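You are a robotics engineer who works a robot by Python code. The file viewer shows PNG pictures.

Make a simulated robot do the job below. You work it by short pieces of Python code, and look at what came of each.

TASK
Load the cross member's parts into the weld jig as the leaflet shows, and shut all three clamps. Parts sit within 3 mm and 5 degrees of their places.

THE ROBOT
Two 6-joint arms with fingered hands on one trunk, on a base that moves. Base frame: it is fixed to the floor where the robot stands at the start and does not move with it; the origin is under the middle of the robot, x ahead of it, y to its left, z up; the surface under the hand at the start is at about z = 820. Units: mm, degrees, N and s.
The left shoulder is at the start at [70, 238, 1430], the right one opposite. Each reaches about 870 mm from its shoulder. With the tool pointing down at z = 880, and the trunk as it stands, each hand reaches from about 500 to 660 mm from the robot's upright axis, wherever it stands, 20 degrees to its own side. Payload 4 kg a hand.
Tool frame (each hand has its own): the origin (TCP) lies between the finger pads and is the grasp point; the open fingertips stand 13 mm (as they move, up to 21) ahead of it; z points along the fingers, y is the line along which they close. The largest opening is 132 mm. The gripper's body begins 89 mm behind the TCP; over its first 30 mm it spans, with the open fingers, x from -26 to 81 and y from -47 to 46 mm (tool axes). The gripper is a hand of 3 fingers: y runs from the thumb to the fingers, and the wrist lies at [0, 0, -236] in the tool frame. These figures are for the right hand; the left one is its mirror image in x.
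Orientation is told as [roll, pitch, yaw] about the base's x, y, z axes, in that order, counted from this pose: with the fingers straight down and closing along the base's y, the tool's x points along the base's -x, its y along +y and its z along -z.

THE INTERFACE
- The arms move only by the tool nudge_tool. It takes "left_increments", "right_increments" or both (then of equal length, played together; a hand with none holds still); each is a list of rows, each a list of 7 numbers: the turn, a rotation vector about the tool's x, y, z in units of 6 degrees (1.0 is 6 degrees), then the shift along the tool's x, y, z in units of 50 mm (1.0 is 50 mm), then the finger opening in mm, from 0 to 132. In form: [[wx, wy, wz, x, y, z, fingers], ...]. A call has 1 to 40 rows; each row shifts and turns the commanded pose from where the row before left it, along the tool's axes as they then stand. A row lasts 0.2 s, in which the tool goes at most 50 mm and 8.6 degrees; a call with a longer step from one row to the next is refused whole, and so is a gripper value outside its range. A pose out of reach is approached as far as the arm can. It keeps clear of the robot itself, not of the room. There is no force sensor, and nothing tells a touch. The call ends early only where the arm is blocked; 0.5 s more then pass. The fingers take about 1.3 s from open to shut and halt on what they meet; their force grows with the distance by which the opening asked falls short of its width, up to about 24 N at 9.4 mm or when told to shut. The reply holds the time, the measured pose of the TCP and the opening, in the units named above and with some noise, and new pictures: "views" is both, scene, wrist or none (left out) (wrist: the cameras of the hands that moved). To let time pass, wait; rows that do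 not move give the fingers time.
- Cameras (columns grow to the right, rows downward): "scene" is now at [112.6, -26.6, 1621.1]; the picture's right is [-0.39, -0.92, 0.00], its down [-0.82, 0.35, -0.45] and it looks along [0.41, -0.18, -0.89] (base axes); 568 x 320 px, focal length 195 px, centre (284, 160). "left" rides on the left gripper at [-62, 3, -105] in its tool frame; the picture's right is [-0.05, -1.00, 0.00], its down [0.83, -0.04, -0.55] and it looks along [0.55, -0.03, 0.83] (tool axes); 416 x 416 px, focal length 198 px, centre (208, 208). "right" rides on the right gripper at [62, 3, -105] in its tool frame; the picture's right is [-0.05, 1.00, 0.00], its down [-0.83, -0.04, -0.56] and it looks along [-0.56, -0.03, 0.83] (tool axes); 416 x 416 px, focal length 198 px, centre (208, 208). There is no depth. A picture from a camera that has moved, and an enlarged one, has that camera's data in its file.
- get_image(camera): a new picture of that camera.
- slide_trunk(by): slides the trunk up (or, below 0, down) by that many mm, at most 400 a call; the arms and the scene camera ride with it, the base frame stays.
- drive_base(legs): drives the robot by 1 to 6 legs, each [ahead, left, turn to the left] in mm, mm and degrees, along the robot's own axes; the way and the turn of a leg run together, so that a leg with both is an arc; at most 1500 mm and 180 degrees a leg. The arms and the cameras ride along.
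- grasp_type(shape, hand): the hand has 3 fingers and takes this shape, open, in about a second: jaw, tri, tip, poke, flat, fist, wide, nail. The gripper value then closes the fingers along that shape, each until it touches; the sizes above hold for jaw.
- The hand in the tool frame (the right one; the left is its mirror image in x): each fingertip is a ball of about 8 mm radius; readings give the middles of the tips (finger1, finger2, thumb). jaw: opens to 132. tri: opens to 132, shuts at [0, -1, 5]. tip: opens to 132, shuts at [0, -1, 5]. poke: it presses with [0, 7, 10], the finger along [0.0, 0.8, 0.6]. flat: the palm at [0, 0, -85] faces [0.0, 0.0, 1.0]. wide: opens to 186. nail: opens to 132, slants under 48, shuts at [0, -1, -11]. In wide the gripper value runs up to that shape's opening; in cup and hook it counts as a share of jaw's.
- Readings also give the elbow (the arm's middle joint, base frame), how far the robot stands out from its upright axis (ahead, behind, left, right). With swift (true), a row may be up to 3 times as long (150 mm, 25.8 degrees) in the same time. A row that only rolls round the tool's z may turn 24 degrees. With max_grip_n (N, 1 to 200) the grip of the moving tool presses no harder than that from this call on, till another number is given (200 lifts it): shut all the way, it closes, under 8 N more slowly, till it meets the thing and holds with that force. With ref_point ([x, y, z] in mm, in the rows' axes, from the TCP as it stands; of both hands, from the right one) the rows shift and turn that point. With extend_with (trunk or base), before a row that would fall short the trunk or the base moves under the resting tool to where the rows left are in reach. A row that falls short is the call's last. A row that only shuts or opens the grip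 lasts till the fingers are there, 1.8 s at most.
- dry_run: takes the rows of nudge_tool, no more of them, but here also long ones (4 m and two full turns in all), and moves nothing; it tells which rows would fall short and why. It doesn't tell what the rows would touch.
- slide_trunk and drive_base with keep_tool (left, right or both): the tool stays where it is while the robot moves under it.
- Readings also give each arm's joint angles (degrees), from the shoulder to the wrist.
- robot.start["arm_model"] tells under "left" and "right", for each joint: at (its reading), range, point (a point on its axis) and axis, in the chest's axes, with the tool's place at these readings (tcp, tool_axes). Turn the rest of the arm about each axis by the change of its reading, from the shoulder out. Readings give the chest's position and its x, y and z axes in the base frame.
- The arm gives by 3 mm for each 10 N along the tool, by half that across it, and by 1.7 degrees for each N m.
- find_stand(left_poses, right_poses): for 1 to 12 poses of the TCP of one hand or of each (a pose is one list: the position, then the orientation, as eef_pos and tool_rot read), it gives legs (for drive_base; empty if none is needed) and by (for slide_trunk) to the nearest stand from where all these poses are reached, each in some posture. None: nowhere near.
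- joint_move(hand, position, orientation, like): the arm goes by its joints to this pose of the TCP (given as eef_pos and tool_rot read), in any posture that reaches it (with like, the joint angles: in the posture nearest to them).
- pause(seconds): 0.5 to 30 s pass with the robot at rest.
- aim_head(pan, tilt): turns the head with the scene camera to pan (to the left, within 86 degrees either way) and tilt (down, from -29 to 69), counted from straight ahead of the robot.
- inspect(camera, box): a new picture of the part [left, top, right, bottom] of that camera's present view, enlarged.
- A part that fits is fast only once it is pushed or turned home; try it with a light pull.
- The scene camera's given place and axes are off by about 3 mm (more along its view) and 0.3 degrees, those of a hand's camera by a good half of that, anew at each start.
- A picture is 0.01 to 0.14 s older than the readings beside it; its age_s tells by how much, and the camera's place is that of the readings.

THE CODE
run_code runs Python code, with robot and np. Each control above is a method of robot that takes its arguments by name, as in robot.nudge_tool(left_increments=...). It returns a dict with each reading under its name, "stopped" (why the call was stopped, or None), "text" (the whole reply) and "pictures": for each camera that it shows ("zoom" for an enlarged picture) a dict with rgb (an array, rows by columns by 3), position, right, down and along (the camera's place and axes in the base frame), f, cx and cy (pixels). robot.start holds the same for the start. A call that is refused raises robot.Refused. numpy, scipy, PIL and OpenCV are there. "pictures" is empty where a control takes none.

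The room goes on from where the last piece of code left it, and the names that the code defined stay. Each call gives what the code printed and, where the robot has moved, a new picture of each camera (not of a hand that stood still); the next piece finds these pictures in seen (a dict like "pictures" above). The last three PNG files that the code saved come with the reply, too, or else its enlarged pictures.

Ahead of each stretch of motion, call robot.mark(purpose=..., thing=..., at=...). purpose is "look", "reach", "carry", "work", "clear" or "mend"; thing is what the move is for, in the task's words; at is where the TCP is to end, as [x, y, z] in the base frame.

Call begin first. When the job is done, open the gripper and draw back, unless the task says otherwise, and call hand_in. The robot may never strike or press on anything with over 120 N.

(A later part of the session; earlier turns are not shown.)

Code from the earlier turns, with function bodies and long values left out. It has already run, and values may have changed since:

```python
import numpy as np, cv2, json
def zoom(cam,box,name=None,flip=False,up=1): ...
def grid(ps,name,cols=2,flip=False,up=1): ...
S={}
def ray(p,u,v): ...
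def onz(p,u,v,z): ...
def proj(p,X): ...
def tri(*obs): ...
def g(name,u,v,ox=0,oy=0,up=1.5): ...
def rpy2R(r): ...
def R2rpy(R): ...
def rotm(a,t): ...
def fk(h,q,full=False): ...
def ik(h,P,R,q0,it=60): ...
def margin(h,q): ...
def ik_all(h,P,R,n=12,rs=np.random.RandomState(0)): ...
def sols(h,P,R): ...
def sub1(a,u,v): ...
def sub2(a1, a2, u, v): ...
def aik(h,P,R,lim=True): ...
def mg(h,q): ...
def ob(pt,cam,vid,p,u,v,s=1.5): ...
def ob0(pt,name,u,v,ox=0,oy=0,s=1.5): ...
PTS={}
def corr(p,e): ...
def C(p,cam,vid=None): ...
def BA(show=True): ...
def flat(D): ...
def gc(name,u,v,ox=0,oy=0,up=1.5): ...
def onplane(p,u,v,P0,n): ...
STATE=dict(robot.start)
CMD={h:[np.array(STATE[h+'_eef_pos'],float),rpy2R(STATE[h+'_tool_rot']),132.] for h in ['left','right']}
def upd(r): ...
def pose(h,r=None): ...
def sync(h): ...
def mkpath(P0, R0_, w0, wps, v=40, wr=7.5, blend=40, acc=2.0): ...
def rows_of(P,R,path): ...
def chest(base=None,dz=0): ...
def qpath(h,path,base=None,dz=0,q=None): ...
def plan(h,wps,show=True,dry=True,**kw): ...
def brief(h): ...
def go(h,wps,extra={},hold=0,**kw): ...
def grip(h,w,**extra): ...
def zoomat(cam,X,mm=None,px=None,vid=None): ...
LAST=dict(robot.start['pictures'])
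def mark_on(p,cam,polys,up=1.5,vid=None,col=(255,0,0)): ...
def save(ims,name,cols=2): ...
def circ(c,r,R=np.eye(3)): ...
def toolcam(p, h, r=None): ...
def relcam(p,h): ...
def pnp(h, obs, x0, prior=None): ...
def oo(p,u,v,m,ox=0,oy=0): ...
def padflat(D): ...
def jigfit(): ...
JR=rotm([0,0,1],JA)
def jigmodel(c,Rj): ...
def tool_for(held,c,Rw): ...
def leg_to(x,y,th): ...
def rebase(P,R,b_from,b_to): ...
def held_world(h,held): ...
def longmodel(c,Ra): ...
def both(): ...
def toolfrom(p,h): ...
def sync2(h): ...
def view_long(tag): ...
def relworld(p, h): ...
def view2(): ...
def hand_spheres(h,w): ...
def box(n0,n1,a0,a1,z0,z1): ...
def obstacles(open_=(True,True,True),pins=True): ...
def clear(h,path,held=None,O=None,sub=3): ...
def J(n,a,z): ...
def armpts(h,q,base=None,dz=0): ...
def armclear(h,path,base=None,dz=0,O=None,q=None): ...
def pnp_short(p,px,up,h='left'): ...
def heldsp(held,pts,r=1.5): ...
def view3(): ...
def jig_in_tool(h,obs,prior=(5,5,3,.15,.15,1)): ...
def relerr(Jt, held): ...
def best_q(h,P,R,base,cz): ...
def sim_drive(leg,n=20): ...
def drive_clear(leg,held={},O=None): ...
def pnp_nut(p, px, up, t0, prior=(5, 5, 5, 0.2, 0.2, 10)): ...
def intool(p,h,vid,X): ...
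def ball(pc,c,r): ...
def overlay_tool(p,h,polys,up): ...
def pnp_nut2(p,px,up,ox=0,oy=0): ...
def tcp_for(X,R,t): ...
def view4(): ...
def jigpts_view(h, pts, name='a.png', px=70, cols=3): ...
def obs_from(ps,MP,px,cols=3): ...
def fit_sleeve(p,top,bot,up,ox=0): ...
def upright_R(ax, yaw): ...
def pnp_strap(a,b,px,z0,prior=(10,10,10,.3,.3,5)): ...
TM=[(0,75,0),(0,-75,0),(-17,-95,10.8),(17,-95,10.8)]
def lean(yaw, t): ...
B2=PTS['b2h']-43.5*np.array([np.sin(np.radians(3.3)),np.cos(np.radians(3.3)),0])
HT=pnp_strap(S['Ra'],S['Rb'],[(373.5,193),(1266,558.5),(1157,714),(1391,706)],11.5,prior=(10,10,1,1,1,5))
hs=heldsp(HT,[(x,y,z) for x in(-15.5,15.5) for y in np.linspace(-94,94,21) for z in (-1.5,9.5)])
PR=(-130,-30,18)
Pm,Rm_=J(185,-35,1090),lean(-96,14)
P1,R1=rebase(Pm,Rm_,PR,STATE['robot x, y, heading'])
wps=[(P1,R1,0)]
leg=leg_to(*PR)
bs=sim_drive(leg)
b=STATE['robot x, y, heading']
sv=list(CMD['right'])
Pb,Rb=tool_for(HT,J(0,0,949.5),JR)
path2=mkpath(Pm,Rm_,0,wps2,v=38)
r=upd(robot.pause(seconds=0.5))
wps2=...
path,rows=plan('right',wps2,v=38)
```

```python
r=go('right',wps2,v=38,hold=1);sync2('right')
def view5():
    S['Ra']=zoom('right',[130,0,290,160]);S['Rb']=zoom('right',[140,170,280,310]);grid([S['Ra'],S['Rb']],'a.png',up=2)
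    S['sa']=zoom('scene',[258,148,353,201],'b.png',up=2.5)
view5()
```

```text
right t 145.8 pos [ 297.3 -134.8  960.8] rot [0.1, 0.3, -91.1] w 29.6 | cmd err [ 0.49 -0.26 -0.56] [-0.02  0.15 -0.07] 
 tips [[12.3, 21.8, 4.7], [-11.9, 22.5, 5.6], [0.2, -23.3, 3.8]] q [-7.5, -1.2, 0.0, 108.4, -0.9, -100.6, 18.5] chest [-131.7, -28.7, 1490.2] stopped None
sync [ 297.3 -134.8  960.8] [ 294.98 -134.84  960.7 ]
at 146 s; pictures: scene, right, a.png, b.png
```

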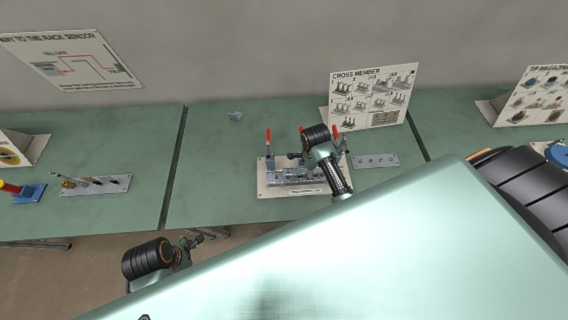

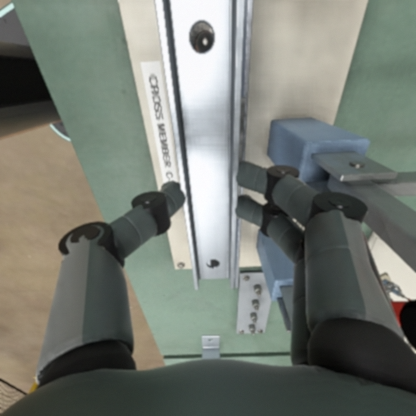

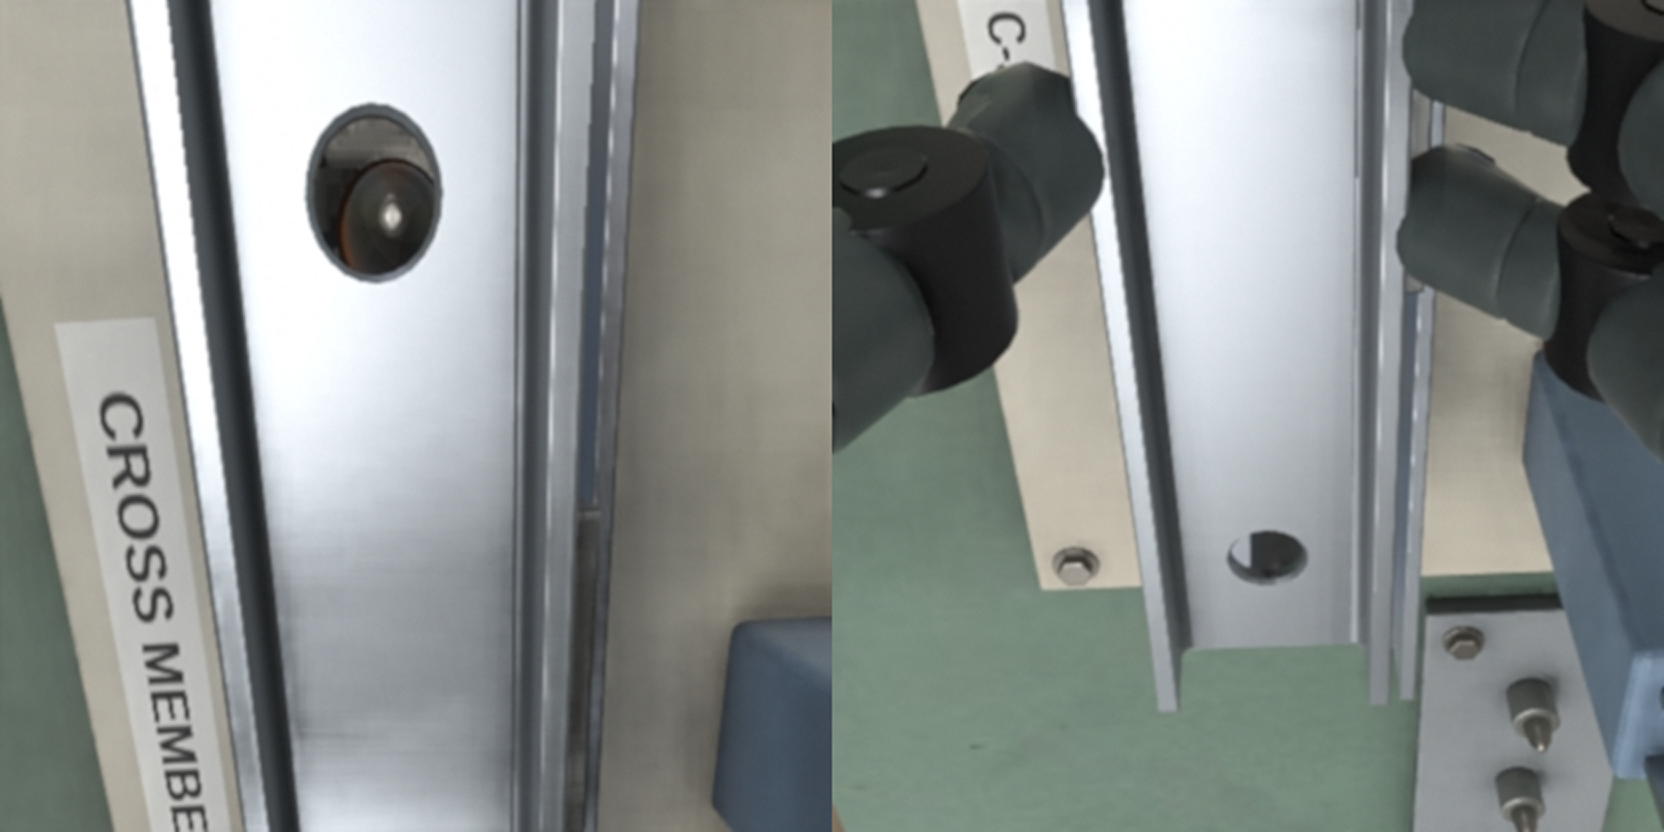

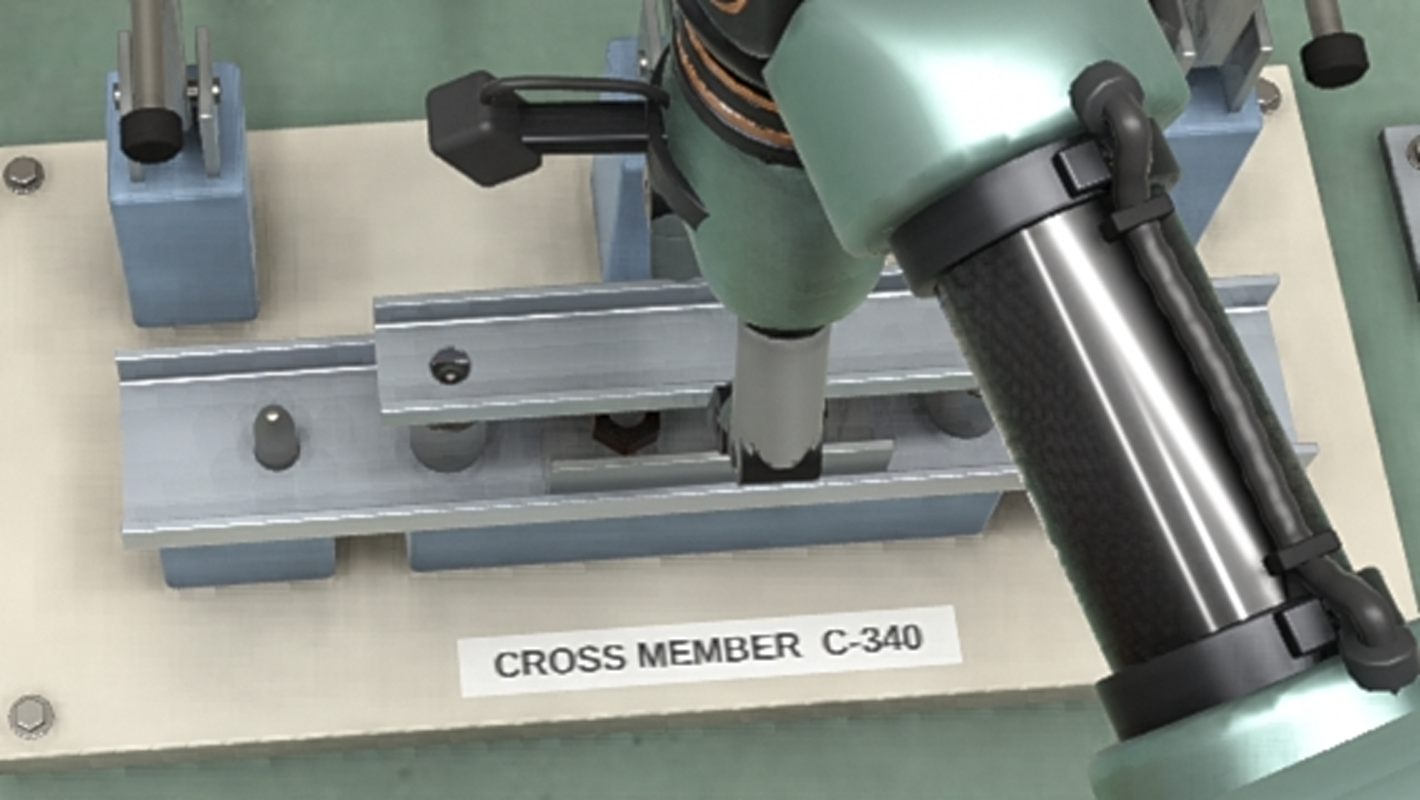

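```python
import inspect as _i
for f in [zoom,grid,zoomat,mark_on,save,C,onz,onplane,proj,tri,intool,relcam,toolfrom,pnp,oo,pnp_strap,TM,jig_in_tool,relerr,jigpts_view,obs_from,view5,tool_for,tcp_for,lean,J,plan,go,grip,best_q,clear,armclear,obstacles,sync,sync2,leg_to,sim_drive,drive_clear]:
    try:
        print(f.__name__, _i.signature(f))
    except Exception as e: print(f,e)
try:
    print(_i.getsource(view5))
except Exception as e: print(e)
print(HT)
brief()
```

```text
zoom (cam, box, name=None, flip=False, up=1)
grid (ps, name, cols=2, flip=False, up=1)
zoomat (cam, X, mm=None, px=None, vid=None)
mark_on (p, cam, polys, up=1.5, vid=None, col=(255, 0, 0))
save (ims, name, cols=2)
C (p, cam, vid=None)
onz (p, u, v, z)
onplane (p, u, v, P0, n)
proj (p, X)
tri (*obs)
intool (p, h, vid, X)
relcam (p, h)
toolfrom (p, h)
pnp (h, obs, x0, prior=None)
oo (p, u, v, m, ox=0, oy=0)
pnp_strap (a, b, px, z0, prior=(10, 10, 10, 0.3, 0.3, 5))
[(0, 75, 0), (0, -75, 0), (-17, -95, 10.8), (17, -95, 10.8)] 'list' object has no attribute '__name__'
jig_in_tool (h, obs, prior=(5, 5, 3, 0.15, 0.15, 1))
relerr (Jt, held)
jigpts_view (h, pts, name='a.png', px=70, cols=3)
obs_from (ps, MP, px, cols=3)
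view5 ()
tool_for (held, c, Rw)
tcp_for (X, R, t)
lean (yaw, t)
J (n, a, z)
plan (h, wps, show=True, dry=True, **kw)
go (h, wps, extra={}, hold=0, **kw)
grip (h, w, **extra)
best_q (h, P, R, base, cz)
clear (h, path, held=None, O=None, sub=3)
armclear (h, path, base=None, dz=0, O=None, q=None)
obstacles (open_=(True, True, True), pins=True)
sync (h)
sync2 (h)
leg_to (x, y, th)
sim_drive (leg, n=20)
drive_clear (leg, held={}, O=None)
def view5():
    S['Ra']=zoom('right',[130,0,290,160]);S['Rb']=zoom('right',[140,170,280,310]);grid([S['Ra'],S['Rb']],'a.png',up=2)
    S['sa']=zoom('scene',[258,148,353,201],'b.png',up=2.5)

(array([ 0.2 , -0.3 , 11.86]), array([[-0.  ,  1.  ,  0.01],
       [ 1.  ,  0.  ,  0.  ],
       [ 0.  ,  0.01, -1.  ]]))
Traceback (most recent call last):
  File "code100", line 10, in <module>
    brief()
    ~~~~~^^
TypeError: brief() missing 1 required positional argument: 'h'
at 146 s; pictures: none, as the robot has not moved
```

```python
view5()
```

```text
at 146 s; pictures: a.png, b.png
```

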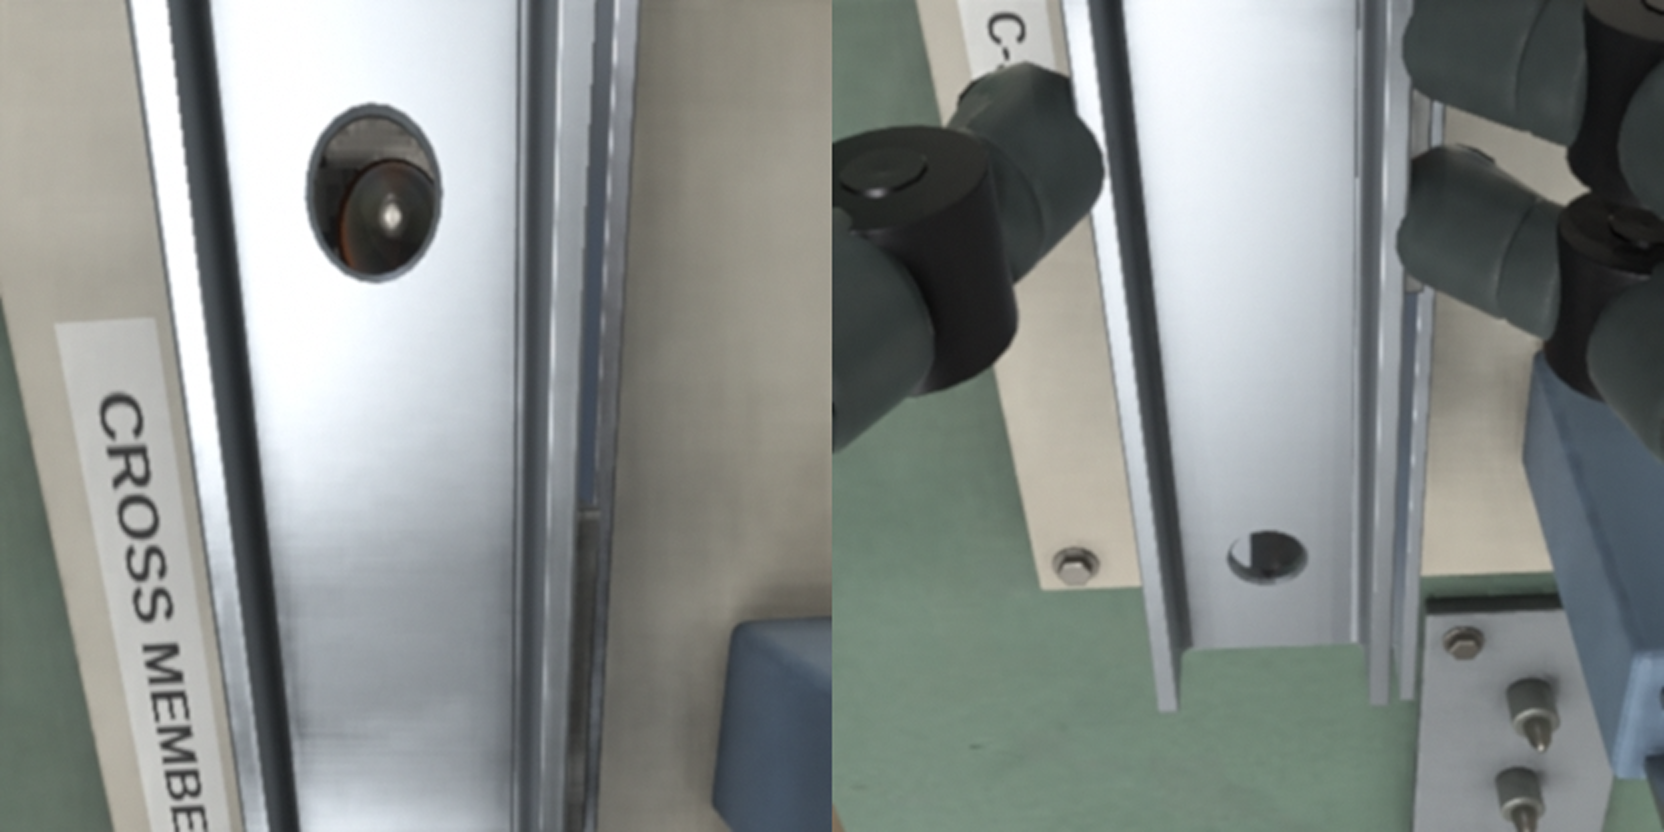

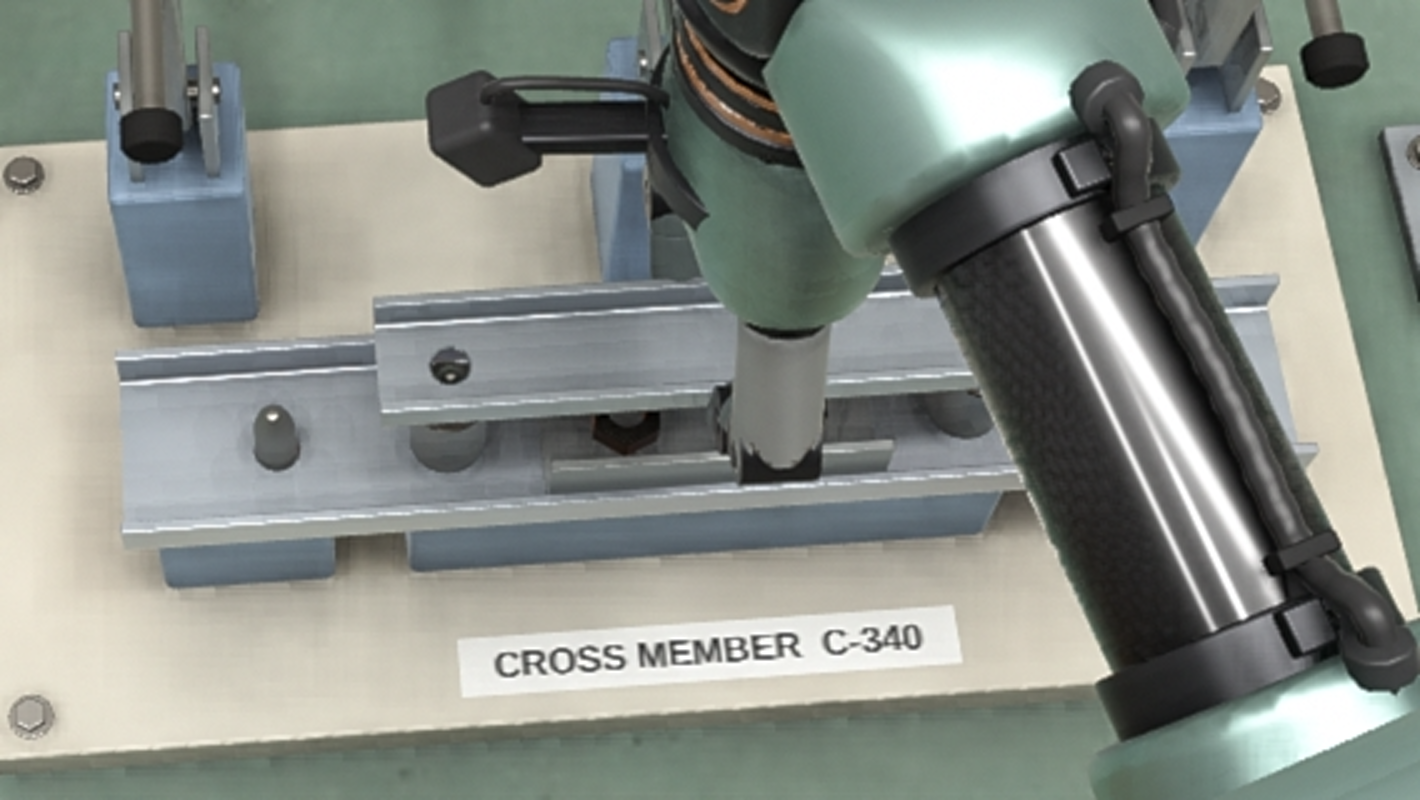

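```python
Ra,Rb=S['Ra'],S['Rb']
HT2=pnp_strap(Ra,Rb,[(374,192.5),(1267.5,557.5),(1158,712),(1387,704)],11.9)
def ob2(p,u,v,m,ox=0): return (p,(u-ox)/2,v/2,m)
Jt=jig_in_tool('right',[ob2(Ra,391,215,(0,75,47.3)),ob2(Rb,1413,699,(28,-170,15),832)],prior=(5,5,1.0,.15,.15,2))
t,e=relerr(Jt,HT2)
for m in [(0,75,0),(0,-75,0)]: print(m, Jt[1].T@(HT2[0]+HT2[1]@np.array(m,float)-Jt[0]))
# predicted pixel of end pin edges and long-channel edge
for nm,p,ox,ms in [('b',Rb,832,[(-5.75,-125,10),(-5.75,-125,0),(0,-125,26.8),(28,-100,15),(28,-50,15)]),('a',Ra,0,[(28,75,15),(28,50,15),(28,100,15)])]:
    for m in ms: print(nm,m,proj(relcam(p,'right'),Jt[0]+Jt[1]@np.array(m,float))*2+[ox,0])
print(CMD['right'],pose('right'))
```

```text
pnp [ 0.14 -0.29 11.76  0.02 -0.01  0.12] sd [0.15 0.12 0.42 0.28 0.29 0.09] res [ 0.02  0.01 -0.49  0.4  -0.14 -0.5   0.6   0.07]
pnp [-0.56  1.1  68.72  0.01  0.05 -0.1 ] sd [0.15 0.21 0.55 0.15 0.14 0.11] res [-0.02 -0.07  0.02  0.31]
part in jig frame [-1.53  0.36 56.96] [ 0.33 -0.12 -0.14]
(0, 75, 0) [-1.34 75.36 57.39]
(0, -75, 0) [ -1.71 -74.63  56.53]
b (-5.75, -125, 10) [1249.88  547.03]
b (-5.75, -125, 0) [1249.28  509.86]
b (0, -125, 26.8) [1281.19  614.67]
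b (28, -100, 15) [1425.32  469.59]
b (28, -50, 15) [1437.09  248.75]
a (28, 75, 15) [627.32 240.77]
a (28, 50, 15) [614.45 482.15]
a (28, 100, 15) [643.43 -61.32]
[array([ 296.14, -134.82,  960.75]), array([[ 0.02,  1.  ,  0.  ],
       [ 1.  , -0.02,  0.01],
       [ 0.01,  0.  , -1.  ]]), 0] (array([ 297.3, -134.8,  960.8]), array([[ 0.02,  1.  ,  0.  ],
       [ 1.  , -0.02,  0.01],
       [ 0.01,  0.  , -1.  ]]))
at 146 s; pictures: none, as the robot has not moved
```

```python
P,R,w=CMD['right']
R2=rotm([0,0,1],0.14)@rotm(JR[:,0],-0.3)@R
P1=P+JR@[1.53,-0.36,-4];P2=P+JR@[1.53,-0.36,-21.3]
robot.mark(purpose='carry',thing='top strap',at=P2.tolist())
r=go('right',[(P1,R2,0,4),(P2,R2,0,5)])
view5()
```

```text
right t 147.6 pos [ 297.  -135.3  939.8] rot [0.1, 0.3, -91.1] w 29.8 | cmd err [-0.66 -0.09  0.35] [ 0.21  0.03 -0.2 ] 
 tips [[12.3, 21.8, 4.7], [-11.9, 22.5, 5.6], [0.2, -23.3, 3.8]] q [-7.5, -0.9, 0.0, 104.4, -0.6, -96.7, 18.7] chest [-131.8, -28.3, 1490.3] stopped None
at 148 s; pictures: scene, right, a.png, b.png
```

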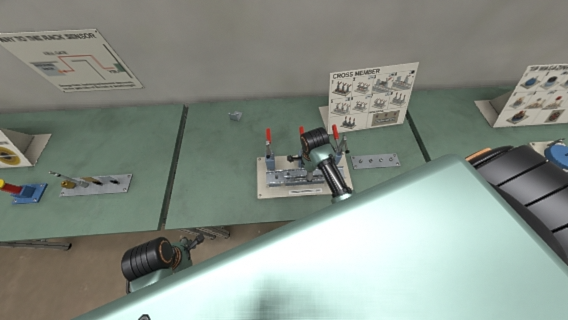

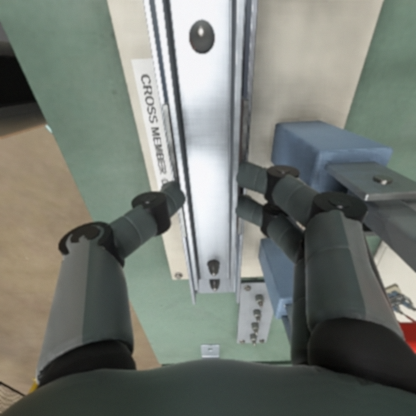

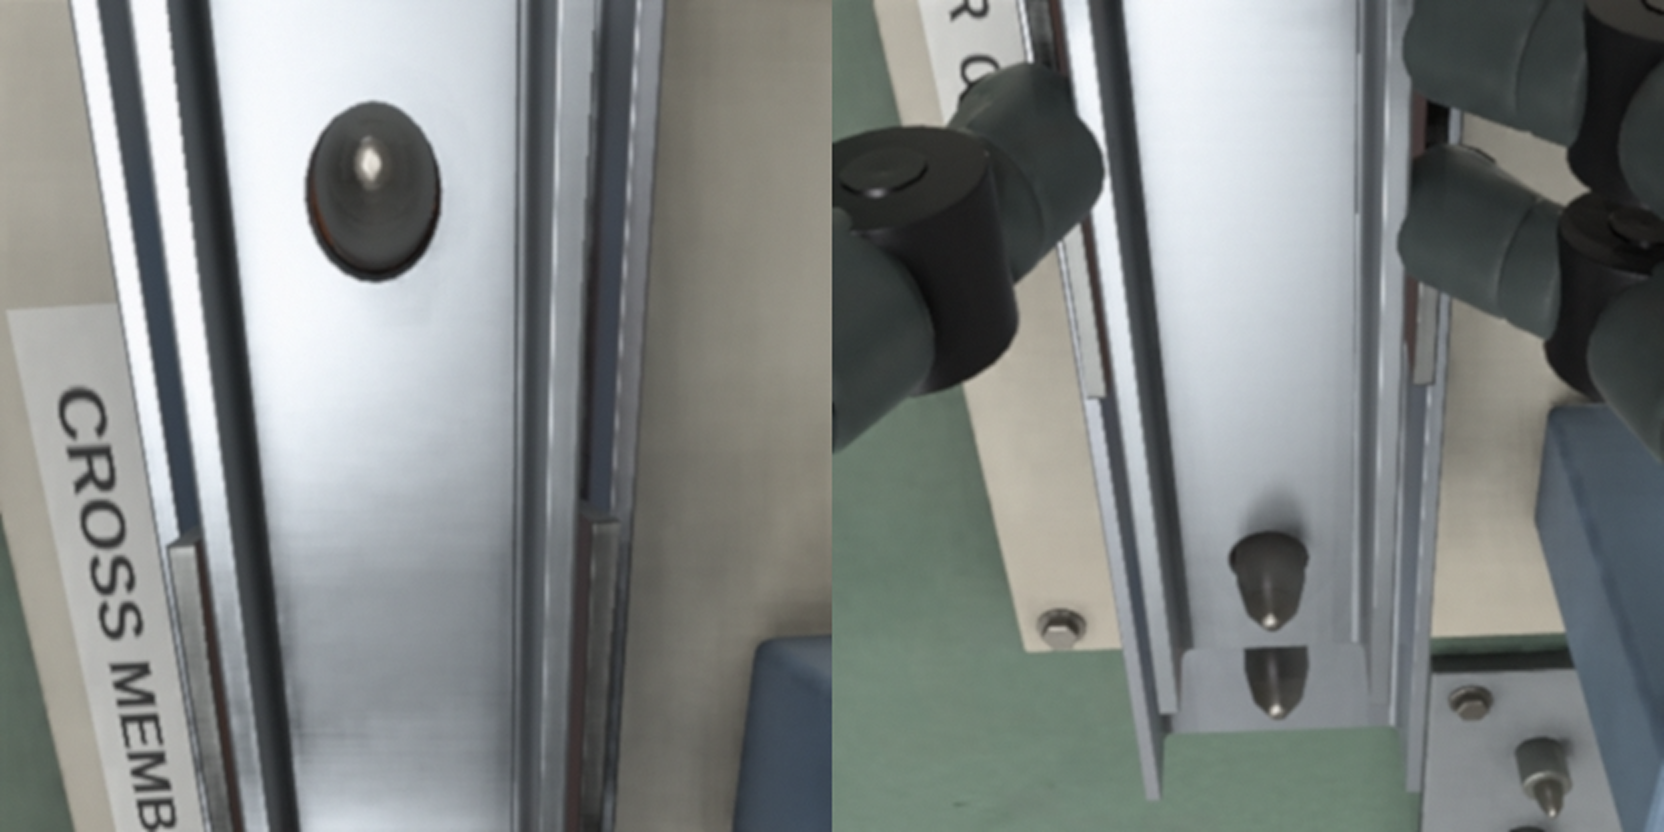

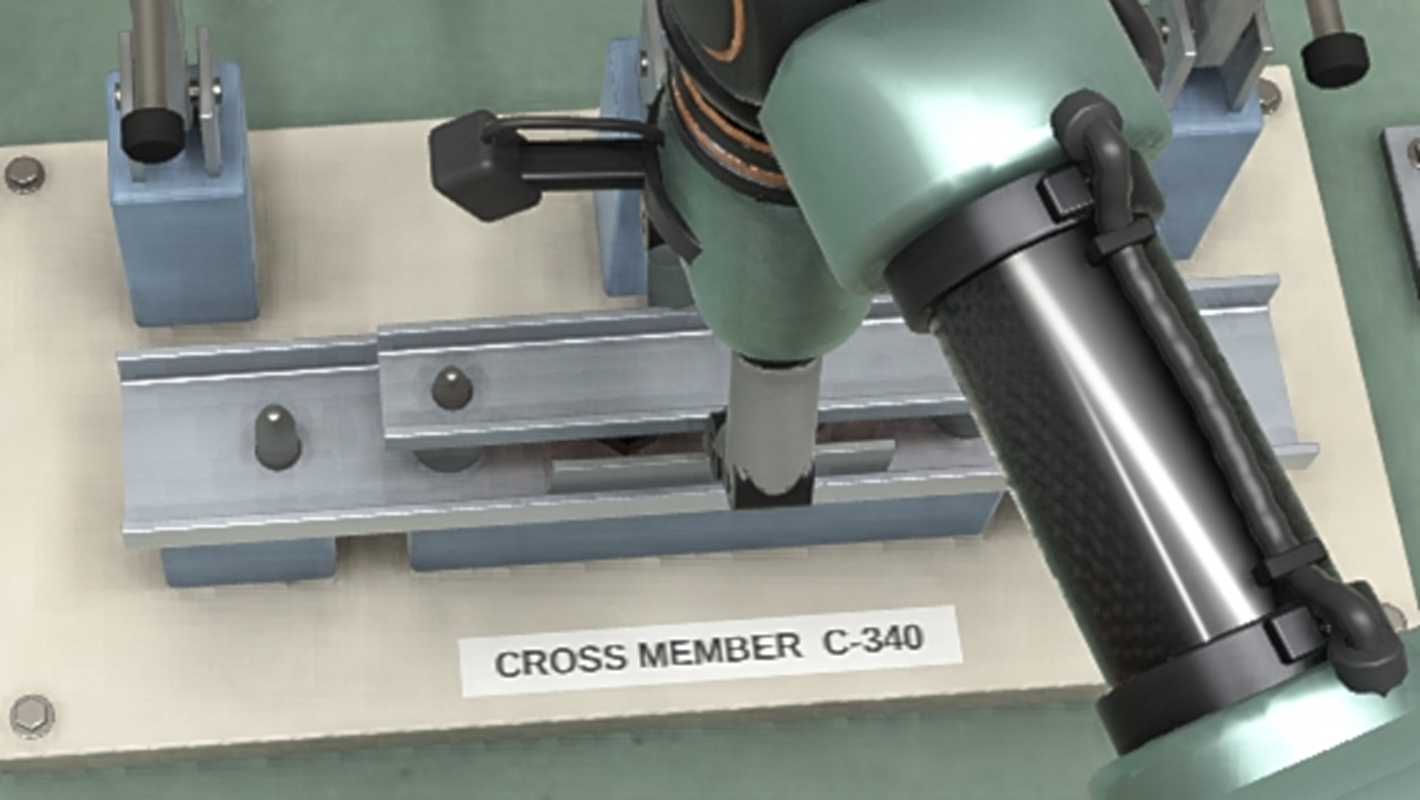

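```python
Ra,Rb=S['Ra'],S['Rb']
HT2=pnp_strap(Ra,Rb,[(373.5,192.5),(1268,558),(1158,713),(1387,705)],11.9)
Jt=jig_in_tool('right',[ob2(Ra,368,160,(0,75,47.3)),ob2(Rb,1270,623,(0,-75,47.3),832),ob2(Rb,1276,712,(0,-125,26.8),832),ob2(Rb,1422,791,(28,-170,15),832),ob2(Rb,1148,800,(-28,-170,15),832)],prior=(5,5,3.0,.3,.3,2))
t,e=relerr(Jt,HT2)
P,R,w=CMD['right']
print(PTS['b2h'],B2,{k:v for k,v in PTS.items() if k.startswith('b')})
```

```text
pnp [ 0.13 -0.3  11.64  0.01 -0.02  0.1 ] sd [0.15 0.12 0.42 0.28 0.29 0.08] res [ 0.03  0.   -0.68  0.54 -0.09 -0.56  0.72  0.  ]
pnp [ 0.36 -0.25 47.7  -0.06 -0.36 -0.31] sd [0.12 0.22 0.4  0.26 0.17 0.07] res [-0.2  -0.03  0.52  0.58  0.98  0.13 -0.64 -0.31 -0.76 -0.59]
part in jig frame [-0.09 -0.51 36.06] [ 0.43 -0.05 -0.19]
[ 267.98 -649.33  822.89] [ 265.48 -692.75  869.7 ] {'b1c0': array([755.1 , 197.76, 823.13]), 'b1c1': array([738.24, 155.29, 822.83]), 'b1c2': array([695.27, 221.64, 875.37]), 'b1c3': array([678.17, 179.36, 875.23]), 'b1h': array([728.37, 183.74, 823.34]), 'b2c0': array([ 291.73, -631.49,  820.98]), 'b2c1': array([ 288.62, -691.  ,  823.48]), 'b2c2': array([ 287.87, -697.72,  871.43]), 'b2h': array([ 267.98, -649.33,  822.89]), 'b2c3': array([ 246.7 , -627.97,  823.  ]), 'b2c4': array([ 243.42, -689.81,  823.  ]), 'b2c5': array([ 288.92, -694.67,  875.  ])}
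at 148 s; pictures: none, as the robot has not moved
```

```python
print(STATE.keys())
base=(-135.8,-27.2,17.5)
for dz in [0,-20,-40,-55,-70,-90]:
    cz=1490+dz;o=[]
    for nm,P,R in [('pre',B2+[-10,0,50],lean(-3,12)),('pick',B2,lean(-3,12)),('mid',[230,-500,985],lean(-2,12)),('preplace',J(0,-168.5,976),lean(-1,12)),('place',J(0,-168.5,942),lean(-1,12))]:
        m,q=best_q('right',P,R,base,cz);o.append((nm,round(m),None if q is None else np.round(q).astype(int).tolist()))
    print(dz,o)
```

```text
dict_keys(['stopped', 'text', 'clock', 'left_eef_pos', 'left_tool_rot', 'left_width', 'left_shape', 'left_fingertips', 'left_joint angles', 'left_elbow', 'right_eef_pos', 'right_tool_rot', 'right_width', 'right_shape', 'right_fingertips', 'right_joint angles', 'right_elbow', 'trunk travel left (down, up)', 'robot x, y, heading', 'stands out', 'chest position', 'chest axes', 'head pan, tilt', 'pictures', 'arm_model', "left joints allow a turn about the tool's z of", "right joints allow a turn about the tool's z of"])
0 [('pre', 12, [-35, 64, 0, 47, 110, -39, -132]), ('pick', -9, None), ('mid', -9, None), ('preplace', 26, [-29, 44, 0, 118, 30, -72, -51]), ('place', 32, [-28, 37, 0, 112, 26, -70, -57])]
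-20 [('pre', 14, [-44, 69, 0, 53, 119, -36, -131]), ('pick', 4, [-17, 56, 0, 32, 99, -45, -139]), ('mid', -9, None), ('preplace', 23, [-31, 49, 0, 121, 33, -73, -47]), ('place', 29, [-29, 41, 0, 115, 28, -72, -53])]
-40 [('pre', 10, [-56, 76, 0, 58, 135, -31, -135]), ('pick', 9, [-27, 61, 0, 41, 104, -42, -134]), ('mid', -9, None), ('preplace', 20, [-32, 55, 0, 124, 36, -72, -41]), ('place', 25, [-30, 45, 0, 119, 31, -73, -50])]
-55 [('pre', -9, None), ('pick', 11, [-33, 64, 0, 47, 109, -40, -131]), ('mid', -9, None), ('preplace', 18, [-33, 61, 0, 126, 39, -71, -37]), ('place', 23, [-31, 49, 0, 121, 33, -73, -46])]
-70 [('pre', -9, None), ('pick', 14, [-40, 68, 0, 51, 115, -38, -130]), ('mid', -9, None), ('preplace', 16, [-36, 69, 0, 128, 42, -67, -31]), ('place', 21, [-32, 54, 0, 123, 35, -72, -43])]
-90 [('pre', -9, None), ('pick', 15, [-51, 75, 0, 56, 128, -33, -132]), ('mid', -9, None), ('preplace', -9, None), ('place', 18, [-34, 62, 0, 126, 39, -71, -36])]
at 148 s; pictures: none, as the robot has not moved
```

```python
for dz in [0,-30,-45]:
  for x in [200,240,280]:
    print('dz',dz,'x',x)
    for z in [980,960,940,920,900,870]:
        o=[]
        for y in [-300,-350,-400,-450,-500,-550,-600,-650,-693]:
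            m,q=best_q('right',[x,y,z],lean(-2,12),base,1490+dz);o.append('  --  ' if q is None else '%2d/%2d '%(m,q[1]))
        print(z,''.join(o))
LAST['scene']=robot.get_image(camera='scene')['pictures']['scene']
print(STATE['head pan, tilt'],STATE['trunk travel left (down, up)'])
```

```text
dz 0 x 200
980 14/49   --    --    --    --    --    --    --    --  
960 17/42  8/64   --    --    --    --    --    --    --  
940 21/37 13/54  2/73   --    --    --    --    --   1/74 
920 22/33 16/47  9/61  0/74   --    --    --   1/73 13/67 
900 24/29 19/42 14/53  8/62  4/68  2/71  4/69 11/65 12/61 
870 27/25 23/35 19/44 16/52 14/57 13/59 16/59 16/57  7/55 
dz 0 x 240
980 18/47 12/73   --    --    --    --    --    --    --  
960 22/42 18/60   --    --    --    --    --    --   1/79 
940 25/37 21/52 12/67   --    --    --    --   0/79 15/70 
920 29/33 24/46 18/58 11/68  4/76  1/78  5/75 14/69 12/64 
900 31/30 26/41 22/51 17/60 13/65 12/67 15/66 17/63  9/60 
870 33/26 30/35 26/44 24/50 22/55 22/57 20/57 13/56  2/53 
dz 0 x 280
980 23/45 24/63   --    --    --    --    --    --   6/81 
960 27/40 27/55 17/71   --    --    --    --   3/83 14/72 
940 30/36 30/49 23/61 15/73  5/83   --   8/79 18/72 12/66 
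920 34/32 32/44 27/54 22/63 17/68 16/70 19/69 17/65  8/61 
900 38/29 34/40 30/49 26/56 24/61 23/63 21/62 14/60  4/57 
870 37/26 36/35 34/42 31/48 28/53 23/55 17/55  9/54   --  
dz -30 x 200
980  8/65   --    --    --    --    --    --    --    --  
960 12/53   --    --    --    --    --    --    --    --  
940 16/46  5/72   --    --    --    --    --    --    --  
920 19/40 11/59   --    --    --    --    --    --    --  
900 21/35 15/50  6/66   --    --    --    --    --   7/70 
870 24/29 19/42 14/53  8/62  4/68  2/71  4/69 11/65 12/61 
dz -30 x 240
980 13/60   --    --    --    --    --    --    --    --  
960 16/51   --    --    --    --    --    --    --    --  
940 20/44 15/65   --    --    --    --    --    --    --  
920 23/39 20/56  8/75   --    --    --    --    --   9/74 
900 27/35 23/49 15/62  6/75   --    --    --   8/73 14/67 
870 31/30 26/41 22/51 17/60 13/65 12/67 15/66 17/63  9/60 
dz -30 x 280
980 18/54   --    --    --    --    --    --    --    --  
960 21/47 22/69   --    --    --    --    --    --    --  
940 25/42 26/59 12/81   --    --    --    --    --  15/76 
920 28/38 29/52 20/66  8/81   --    --    --  12/76 13/69 
900 32/34 31/46 25/58 19/67 13/74 11/76 14/73 18/68 10/63 
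870 38/29 34/40 30/49 26/56 24/61 23/63 21/62 14/60  4/57 
dz -45 x 200
980   --    --    --    --    --    --    --    --    --  
960  9/62   --    --    --    --    --    --    --    --  
940 13/51   --    --    --    --    --    --    --    --  
920 16/44  7/68   --    --    --    --    --    --    --  
900 20/38 12/56   --    --    --    --    --    --    --  
870 23/32 17/46 10/59  3/70   --    --    --   4/71 15/65 
dz -45 x 240
980 11/70   --    --    --    --    --    --    --    --  
960 14/57   --    --    --    --    --    --    --    --  
940 17/49 10/78   --    --    --    --    --    --    --  
920 21/43 17/63   --    --    --    --    --    --    --  
900 24/38 20/54 10/71   --    --    --    --    --  13/72 
870 30/32 25/45 19/56 12/66  7/73  5/75  8/72 16/68 12/63 
dz -45 x 280
980 16/60   --    --    --    --    --    --    --    --  
960 19/52 14/85   --    --    --    --    --    --    --  
940 22/46 23/66   --    --    --    --    --    --    --  
920 26/41 27/57 15/75   --    --    --    --    --  15/74 
900 29/37 29/50 22/63 12/76   --    --   2/84 16/74 12/67 
870 35/32 33/43 28/53 23/61 19/66 18/68 21/67 16/64  7/60 
[-23.3, 63.0] [-935.0, 5.0]
at 148 s; pictures: none, as the robot has not moved
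```

```python
def ev(base,dz,poses,h='right',show=False):
    ms=[]
    for nm,P,R in poses:
        m,q=best_q(h,P,R,base,1490+dz)
        if q is not None:
            q2=q[1] if h=='right' else q[1]
            m=min(m,(75-abs(q[1]))/1.0)
        ms.append(m)
        if show: print(nm,round(m),None if q is None else np.round(q).astype(int).tolist())
    return min(ms)
posesR=[('pre',B2+[-10,0,55],lean(-3,12)),('pick',B2,lean(-3,12)),('mid1',[255,-600,945],lean(-2,12)),('mid',[255,-500,965],lean(-2,12)),('mid2',[270,-400,980],lean(-2,12)),('preplace',J(0,-168.5,976),lean(-1,12)),('place',J(0,-168.5,942),lean(-1,12))]
res=[]
for x in [-136,-110,-80]:
  for y in [-27,-60,-90,-120]:
    for th in [10,5,0,-5,-10]:
      for dz in [0,-30,-60]:
        res.append((round(ev((x,y,th),dz,posesR),1),x,y,th,dz))
res.sort(reverse=True);print(res[:25])
print([r for r in res if r[1]==-136 and r[2]==-27])
print([r for r in res if r[4]==0][:15])
```

```text
[(17.5, -136, -120, 5, 0), (16.7, -136, -90, 0, -30), (16.0, -80, -60, -5, -30), (np.float64(15.6), -80, -90, 0, 0), (np.float64(15.1), -110, -90, 0, 0), (14.2, -136, -60, -5, -60), (14.0, -110, -60, -5, -60), (13.7, -80, -27, -10, -60), (np.float64(13.6), -110, -90, 0, -30), (np.float64(13.5), -110, -60, -5, -30), (np.float64(13.5), -136, -90, 5, 0), (np.float64(13.3), -80, -60, 0, 0), (np.float64(13.3), -110, -120, 5, 0), (np.float64(12.1), -110, -27, -5, -60), (np.float64(12.1), -136, -90, 0, 0), (np.float64(12.1), -136, -90, 0, -60), (np.float64(12.0), -80, -60, -5, 0), (np.float64(12.0), -136, -60, 0, -30), (np.float64(11.2), -110, -60, 0, -30), (np.float64(11.0), -80, -27, -5, -30), (10.6, -136, -120, 0, 0), (np.float64(10.2), -110, -90, 5, 0), (np.float64(10.0), -110, -60, 0, 0), (np.float64(10.0), -136, -60, -5, -30), (np.float64(10.0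), -136, -90, -5, 0)]
[(np.float64(8.6), -136, -27, 0, -60), (np.float64(8.3), -136, -27, -5, -60), (np.float64(4.9), -136, -27, -10, -60), (np.float64(4.2), -136, -27, 0, -30), (np.float64(0.7), -136, -27, 5, -30), (np.float64(0.5), -136, -27, -5, -30), (-9, -136, -27, 10, 0), (-9, -136, -27, 10, -30), (-9, -136, -27, 10, -60), (-9, -136, -27, 5, 0), (-9, -136, -27, 5, -60), (-9, -136, -27, 0, 0), (-9, -136, -27, -5, 0), (-9, -136, -27, -10, 0), (-9, -136, -27, -10, -30)]
[(17.5, -136, -120, 5, 0), (np.float64(15.6), -80, -90, 0, 0), (np.float64(15.1), -110, -90, 0, 0), (np.float64(13.5), -136, -90, 5, 0), (np.float64(13.3), -80, -60, 0, 0), (np.float64(13.3), -110, -120, 5, 0), (np.float64(12.1), -136, -90, 0, 0), (np.float64(12.0), -80, -60, -5, 0), (10.6, -136, -120, 0, 0), (np.float64(10.2), -110, -90, 5, 0), (np.float64(10.0), -110, -60, 0, 0), (np.float64(10.0), -136, -90, -5, 0), (9.8, -80, -60, -10, 0), (9.8, -110, -90, -5, 0), (9.3, -110, -120, 0, 0)]
at 148 s; pictures: none, as the robot has not moved
```

```python
res=[]
for x in [-140,-125,-110,-95]:
  for y in [-90,-100,-110,-120,-130]:
    for th in [8,6,4,2,0]:
        res.append((round(float(ev((x,y,th),0,posesR)),1),x,y,th))
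res.sort(reverse=True);print(res[:12])
ev(res[0][1:],0,posesR,show=True)
P,R,w=CMD['right']
O=obstacles();O['strap']=box(-17,17,-95,95,924,938.5)
wps=[(P+[0,0,22],None,48,14),(P+JR@[-50,0,42],None,48,30)]
CMD['right'][2]=44
path,rows=plan('right',wps,dry=False);clear('right',path,O=O);CMD['right'][2]=0
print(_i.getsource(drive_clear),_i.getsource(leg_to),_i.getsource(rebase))
```

```text
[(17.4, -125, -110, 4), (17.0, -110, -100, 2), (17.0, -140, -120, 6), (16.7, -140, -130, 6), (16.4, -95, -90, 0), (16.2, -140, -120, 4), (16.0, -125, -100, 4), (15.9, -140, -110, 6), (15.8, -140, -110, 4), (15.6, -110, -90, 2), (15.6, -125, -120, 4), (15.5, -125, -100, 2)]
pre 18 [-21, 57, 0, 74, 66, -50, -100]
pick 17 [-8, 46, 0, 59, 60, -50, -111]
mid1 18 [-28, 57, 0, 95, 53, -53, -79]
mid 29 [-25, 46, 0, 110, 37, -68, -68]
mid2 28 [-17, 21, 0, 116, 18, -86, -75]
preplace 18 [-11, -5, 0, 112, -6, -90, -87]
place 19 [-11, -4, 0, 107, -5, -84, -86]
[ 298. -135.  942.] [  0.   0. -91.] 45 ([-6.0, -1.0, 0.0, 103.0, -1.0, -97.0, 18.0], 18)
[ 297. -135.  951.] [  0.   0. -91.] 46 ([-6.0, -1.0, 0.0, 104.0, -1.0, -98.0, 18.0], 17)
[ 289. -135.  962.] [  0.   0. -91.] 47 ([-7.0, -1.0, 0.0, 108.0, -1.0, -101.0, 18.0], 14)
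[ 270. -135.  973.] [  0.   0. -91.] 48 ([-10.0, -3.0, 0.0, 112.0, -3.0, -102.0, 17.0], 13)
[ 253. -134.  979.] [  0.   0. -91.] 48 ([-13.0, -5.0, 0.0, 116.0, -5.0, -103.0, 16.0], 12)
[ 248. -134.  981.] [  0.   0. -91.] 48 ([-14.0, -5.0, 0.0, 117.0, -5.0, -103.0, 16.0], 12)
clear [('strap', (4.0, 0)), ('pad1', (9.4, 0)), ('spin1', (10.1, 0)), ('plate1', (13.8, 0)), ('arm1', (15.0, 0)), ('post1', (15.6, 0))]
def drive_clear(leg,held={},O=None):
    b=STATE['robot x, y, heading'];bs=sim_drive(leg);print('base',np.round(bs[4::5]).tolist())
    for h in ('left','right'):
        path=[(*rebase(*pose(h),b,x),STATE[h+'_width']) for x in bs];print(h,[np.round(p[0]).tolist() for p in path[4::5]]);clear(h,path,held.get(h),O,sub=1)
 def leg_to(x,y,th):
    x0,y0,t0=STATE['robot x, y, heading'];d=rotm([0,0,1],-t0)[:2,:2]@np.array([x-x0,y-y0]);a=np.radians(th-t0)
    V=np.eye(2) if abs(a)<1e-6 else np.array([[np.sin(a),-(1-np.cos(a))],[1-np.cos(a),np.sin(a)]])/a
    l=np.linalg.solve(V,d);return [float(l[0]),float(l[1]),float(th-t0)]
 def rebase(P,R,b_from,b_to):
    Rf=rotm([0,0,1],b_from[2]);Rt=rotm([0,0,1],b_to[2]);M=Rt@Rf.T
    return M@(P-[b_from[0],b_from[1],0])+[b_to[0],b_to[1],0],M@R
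at 148 s; pictures: none, as the robot has not moved
```

```python
P,R,w=CMD['right']
robot.mark(purpose='clear',thing='top strap',at=(P+JR@[-45,0,34]).tolist())
d=R.T@np.array([0,0,-0.8])/50
r=upd(robot.nudge_tool(right_increments=[[0,0,0,*d,0],[0,0,0,0,0,0,44]]));CMD['right'][0]=P+[0,0,-0.8];CMD['right'][2]=44;brief('right')
r=go('right',[(P+[0,0,21],None,48,14),(P+JR@[-45,0,34],None,50,30)])
S['sa']=zoom('scene',[258,148,353,201],'b.png',up=2.5)
S['Ra']=zoom('right',[170,0,360,190]);S['Rb']=zoom('right',[180,140,350,310]);grid([S['Ra'],S['Rb']],'a.png',up=2)
```

```text
right t 148.8 pos [ 296.7 -135.5  938.7] rot [0.1, -0.2, -91.0] w 43.6 | cmd err [-0.96 -0.29  0.05] [-0.29  0.04 -0.1 ] 
 tips [[11.4, 30.0, 5.7], [-12.3, 30.1, 3.8], [0.7, -30.6, 4.1]] q [-7.5, -1.1, 0.0, 104.3, -1.3, -96.7, 18.5] chest [-132.1, -28.6, 1490.3] stopped None
right t 150.6 pos [ 252.9 -136.1  974.6] rot [0.1, -0.2, -91.0] w 49.3 | cmd err [ 0.23 -1.77  1.15] [-0.29  0.04 -0.1 ] 
 tips [[12.3, 33.0, 4.9], [-10.7, 31.9, 4.4], [0.5, -34.7, 3.6]] q [-14.6, -5.1, 0.0, 117.1, -5.3, -102.3, 16.4] chest [-132.1, -28.6, 1490.3] stopped None
at 151 s; pictures: scene, right, b.png, a.png
```

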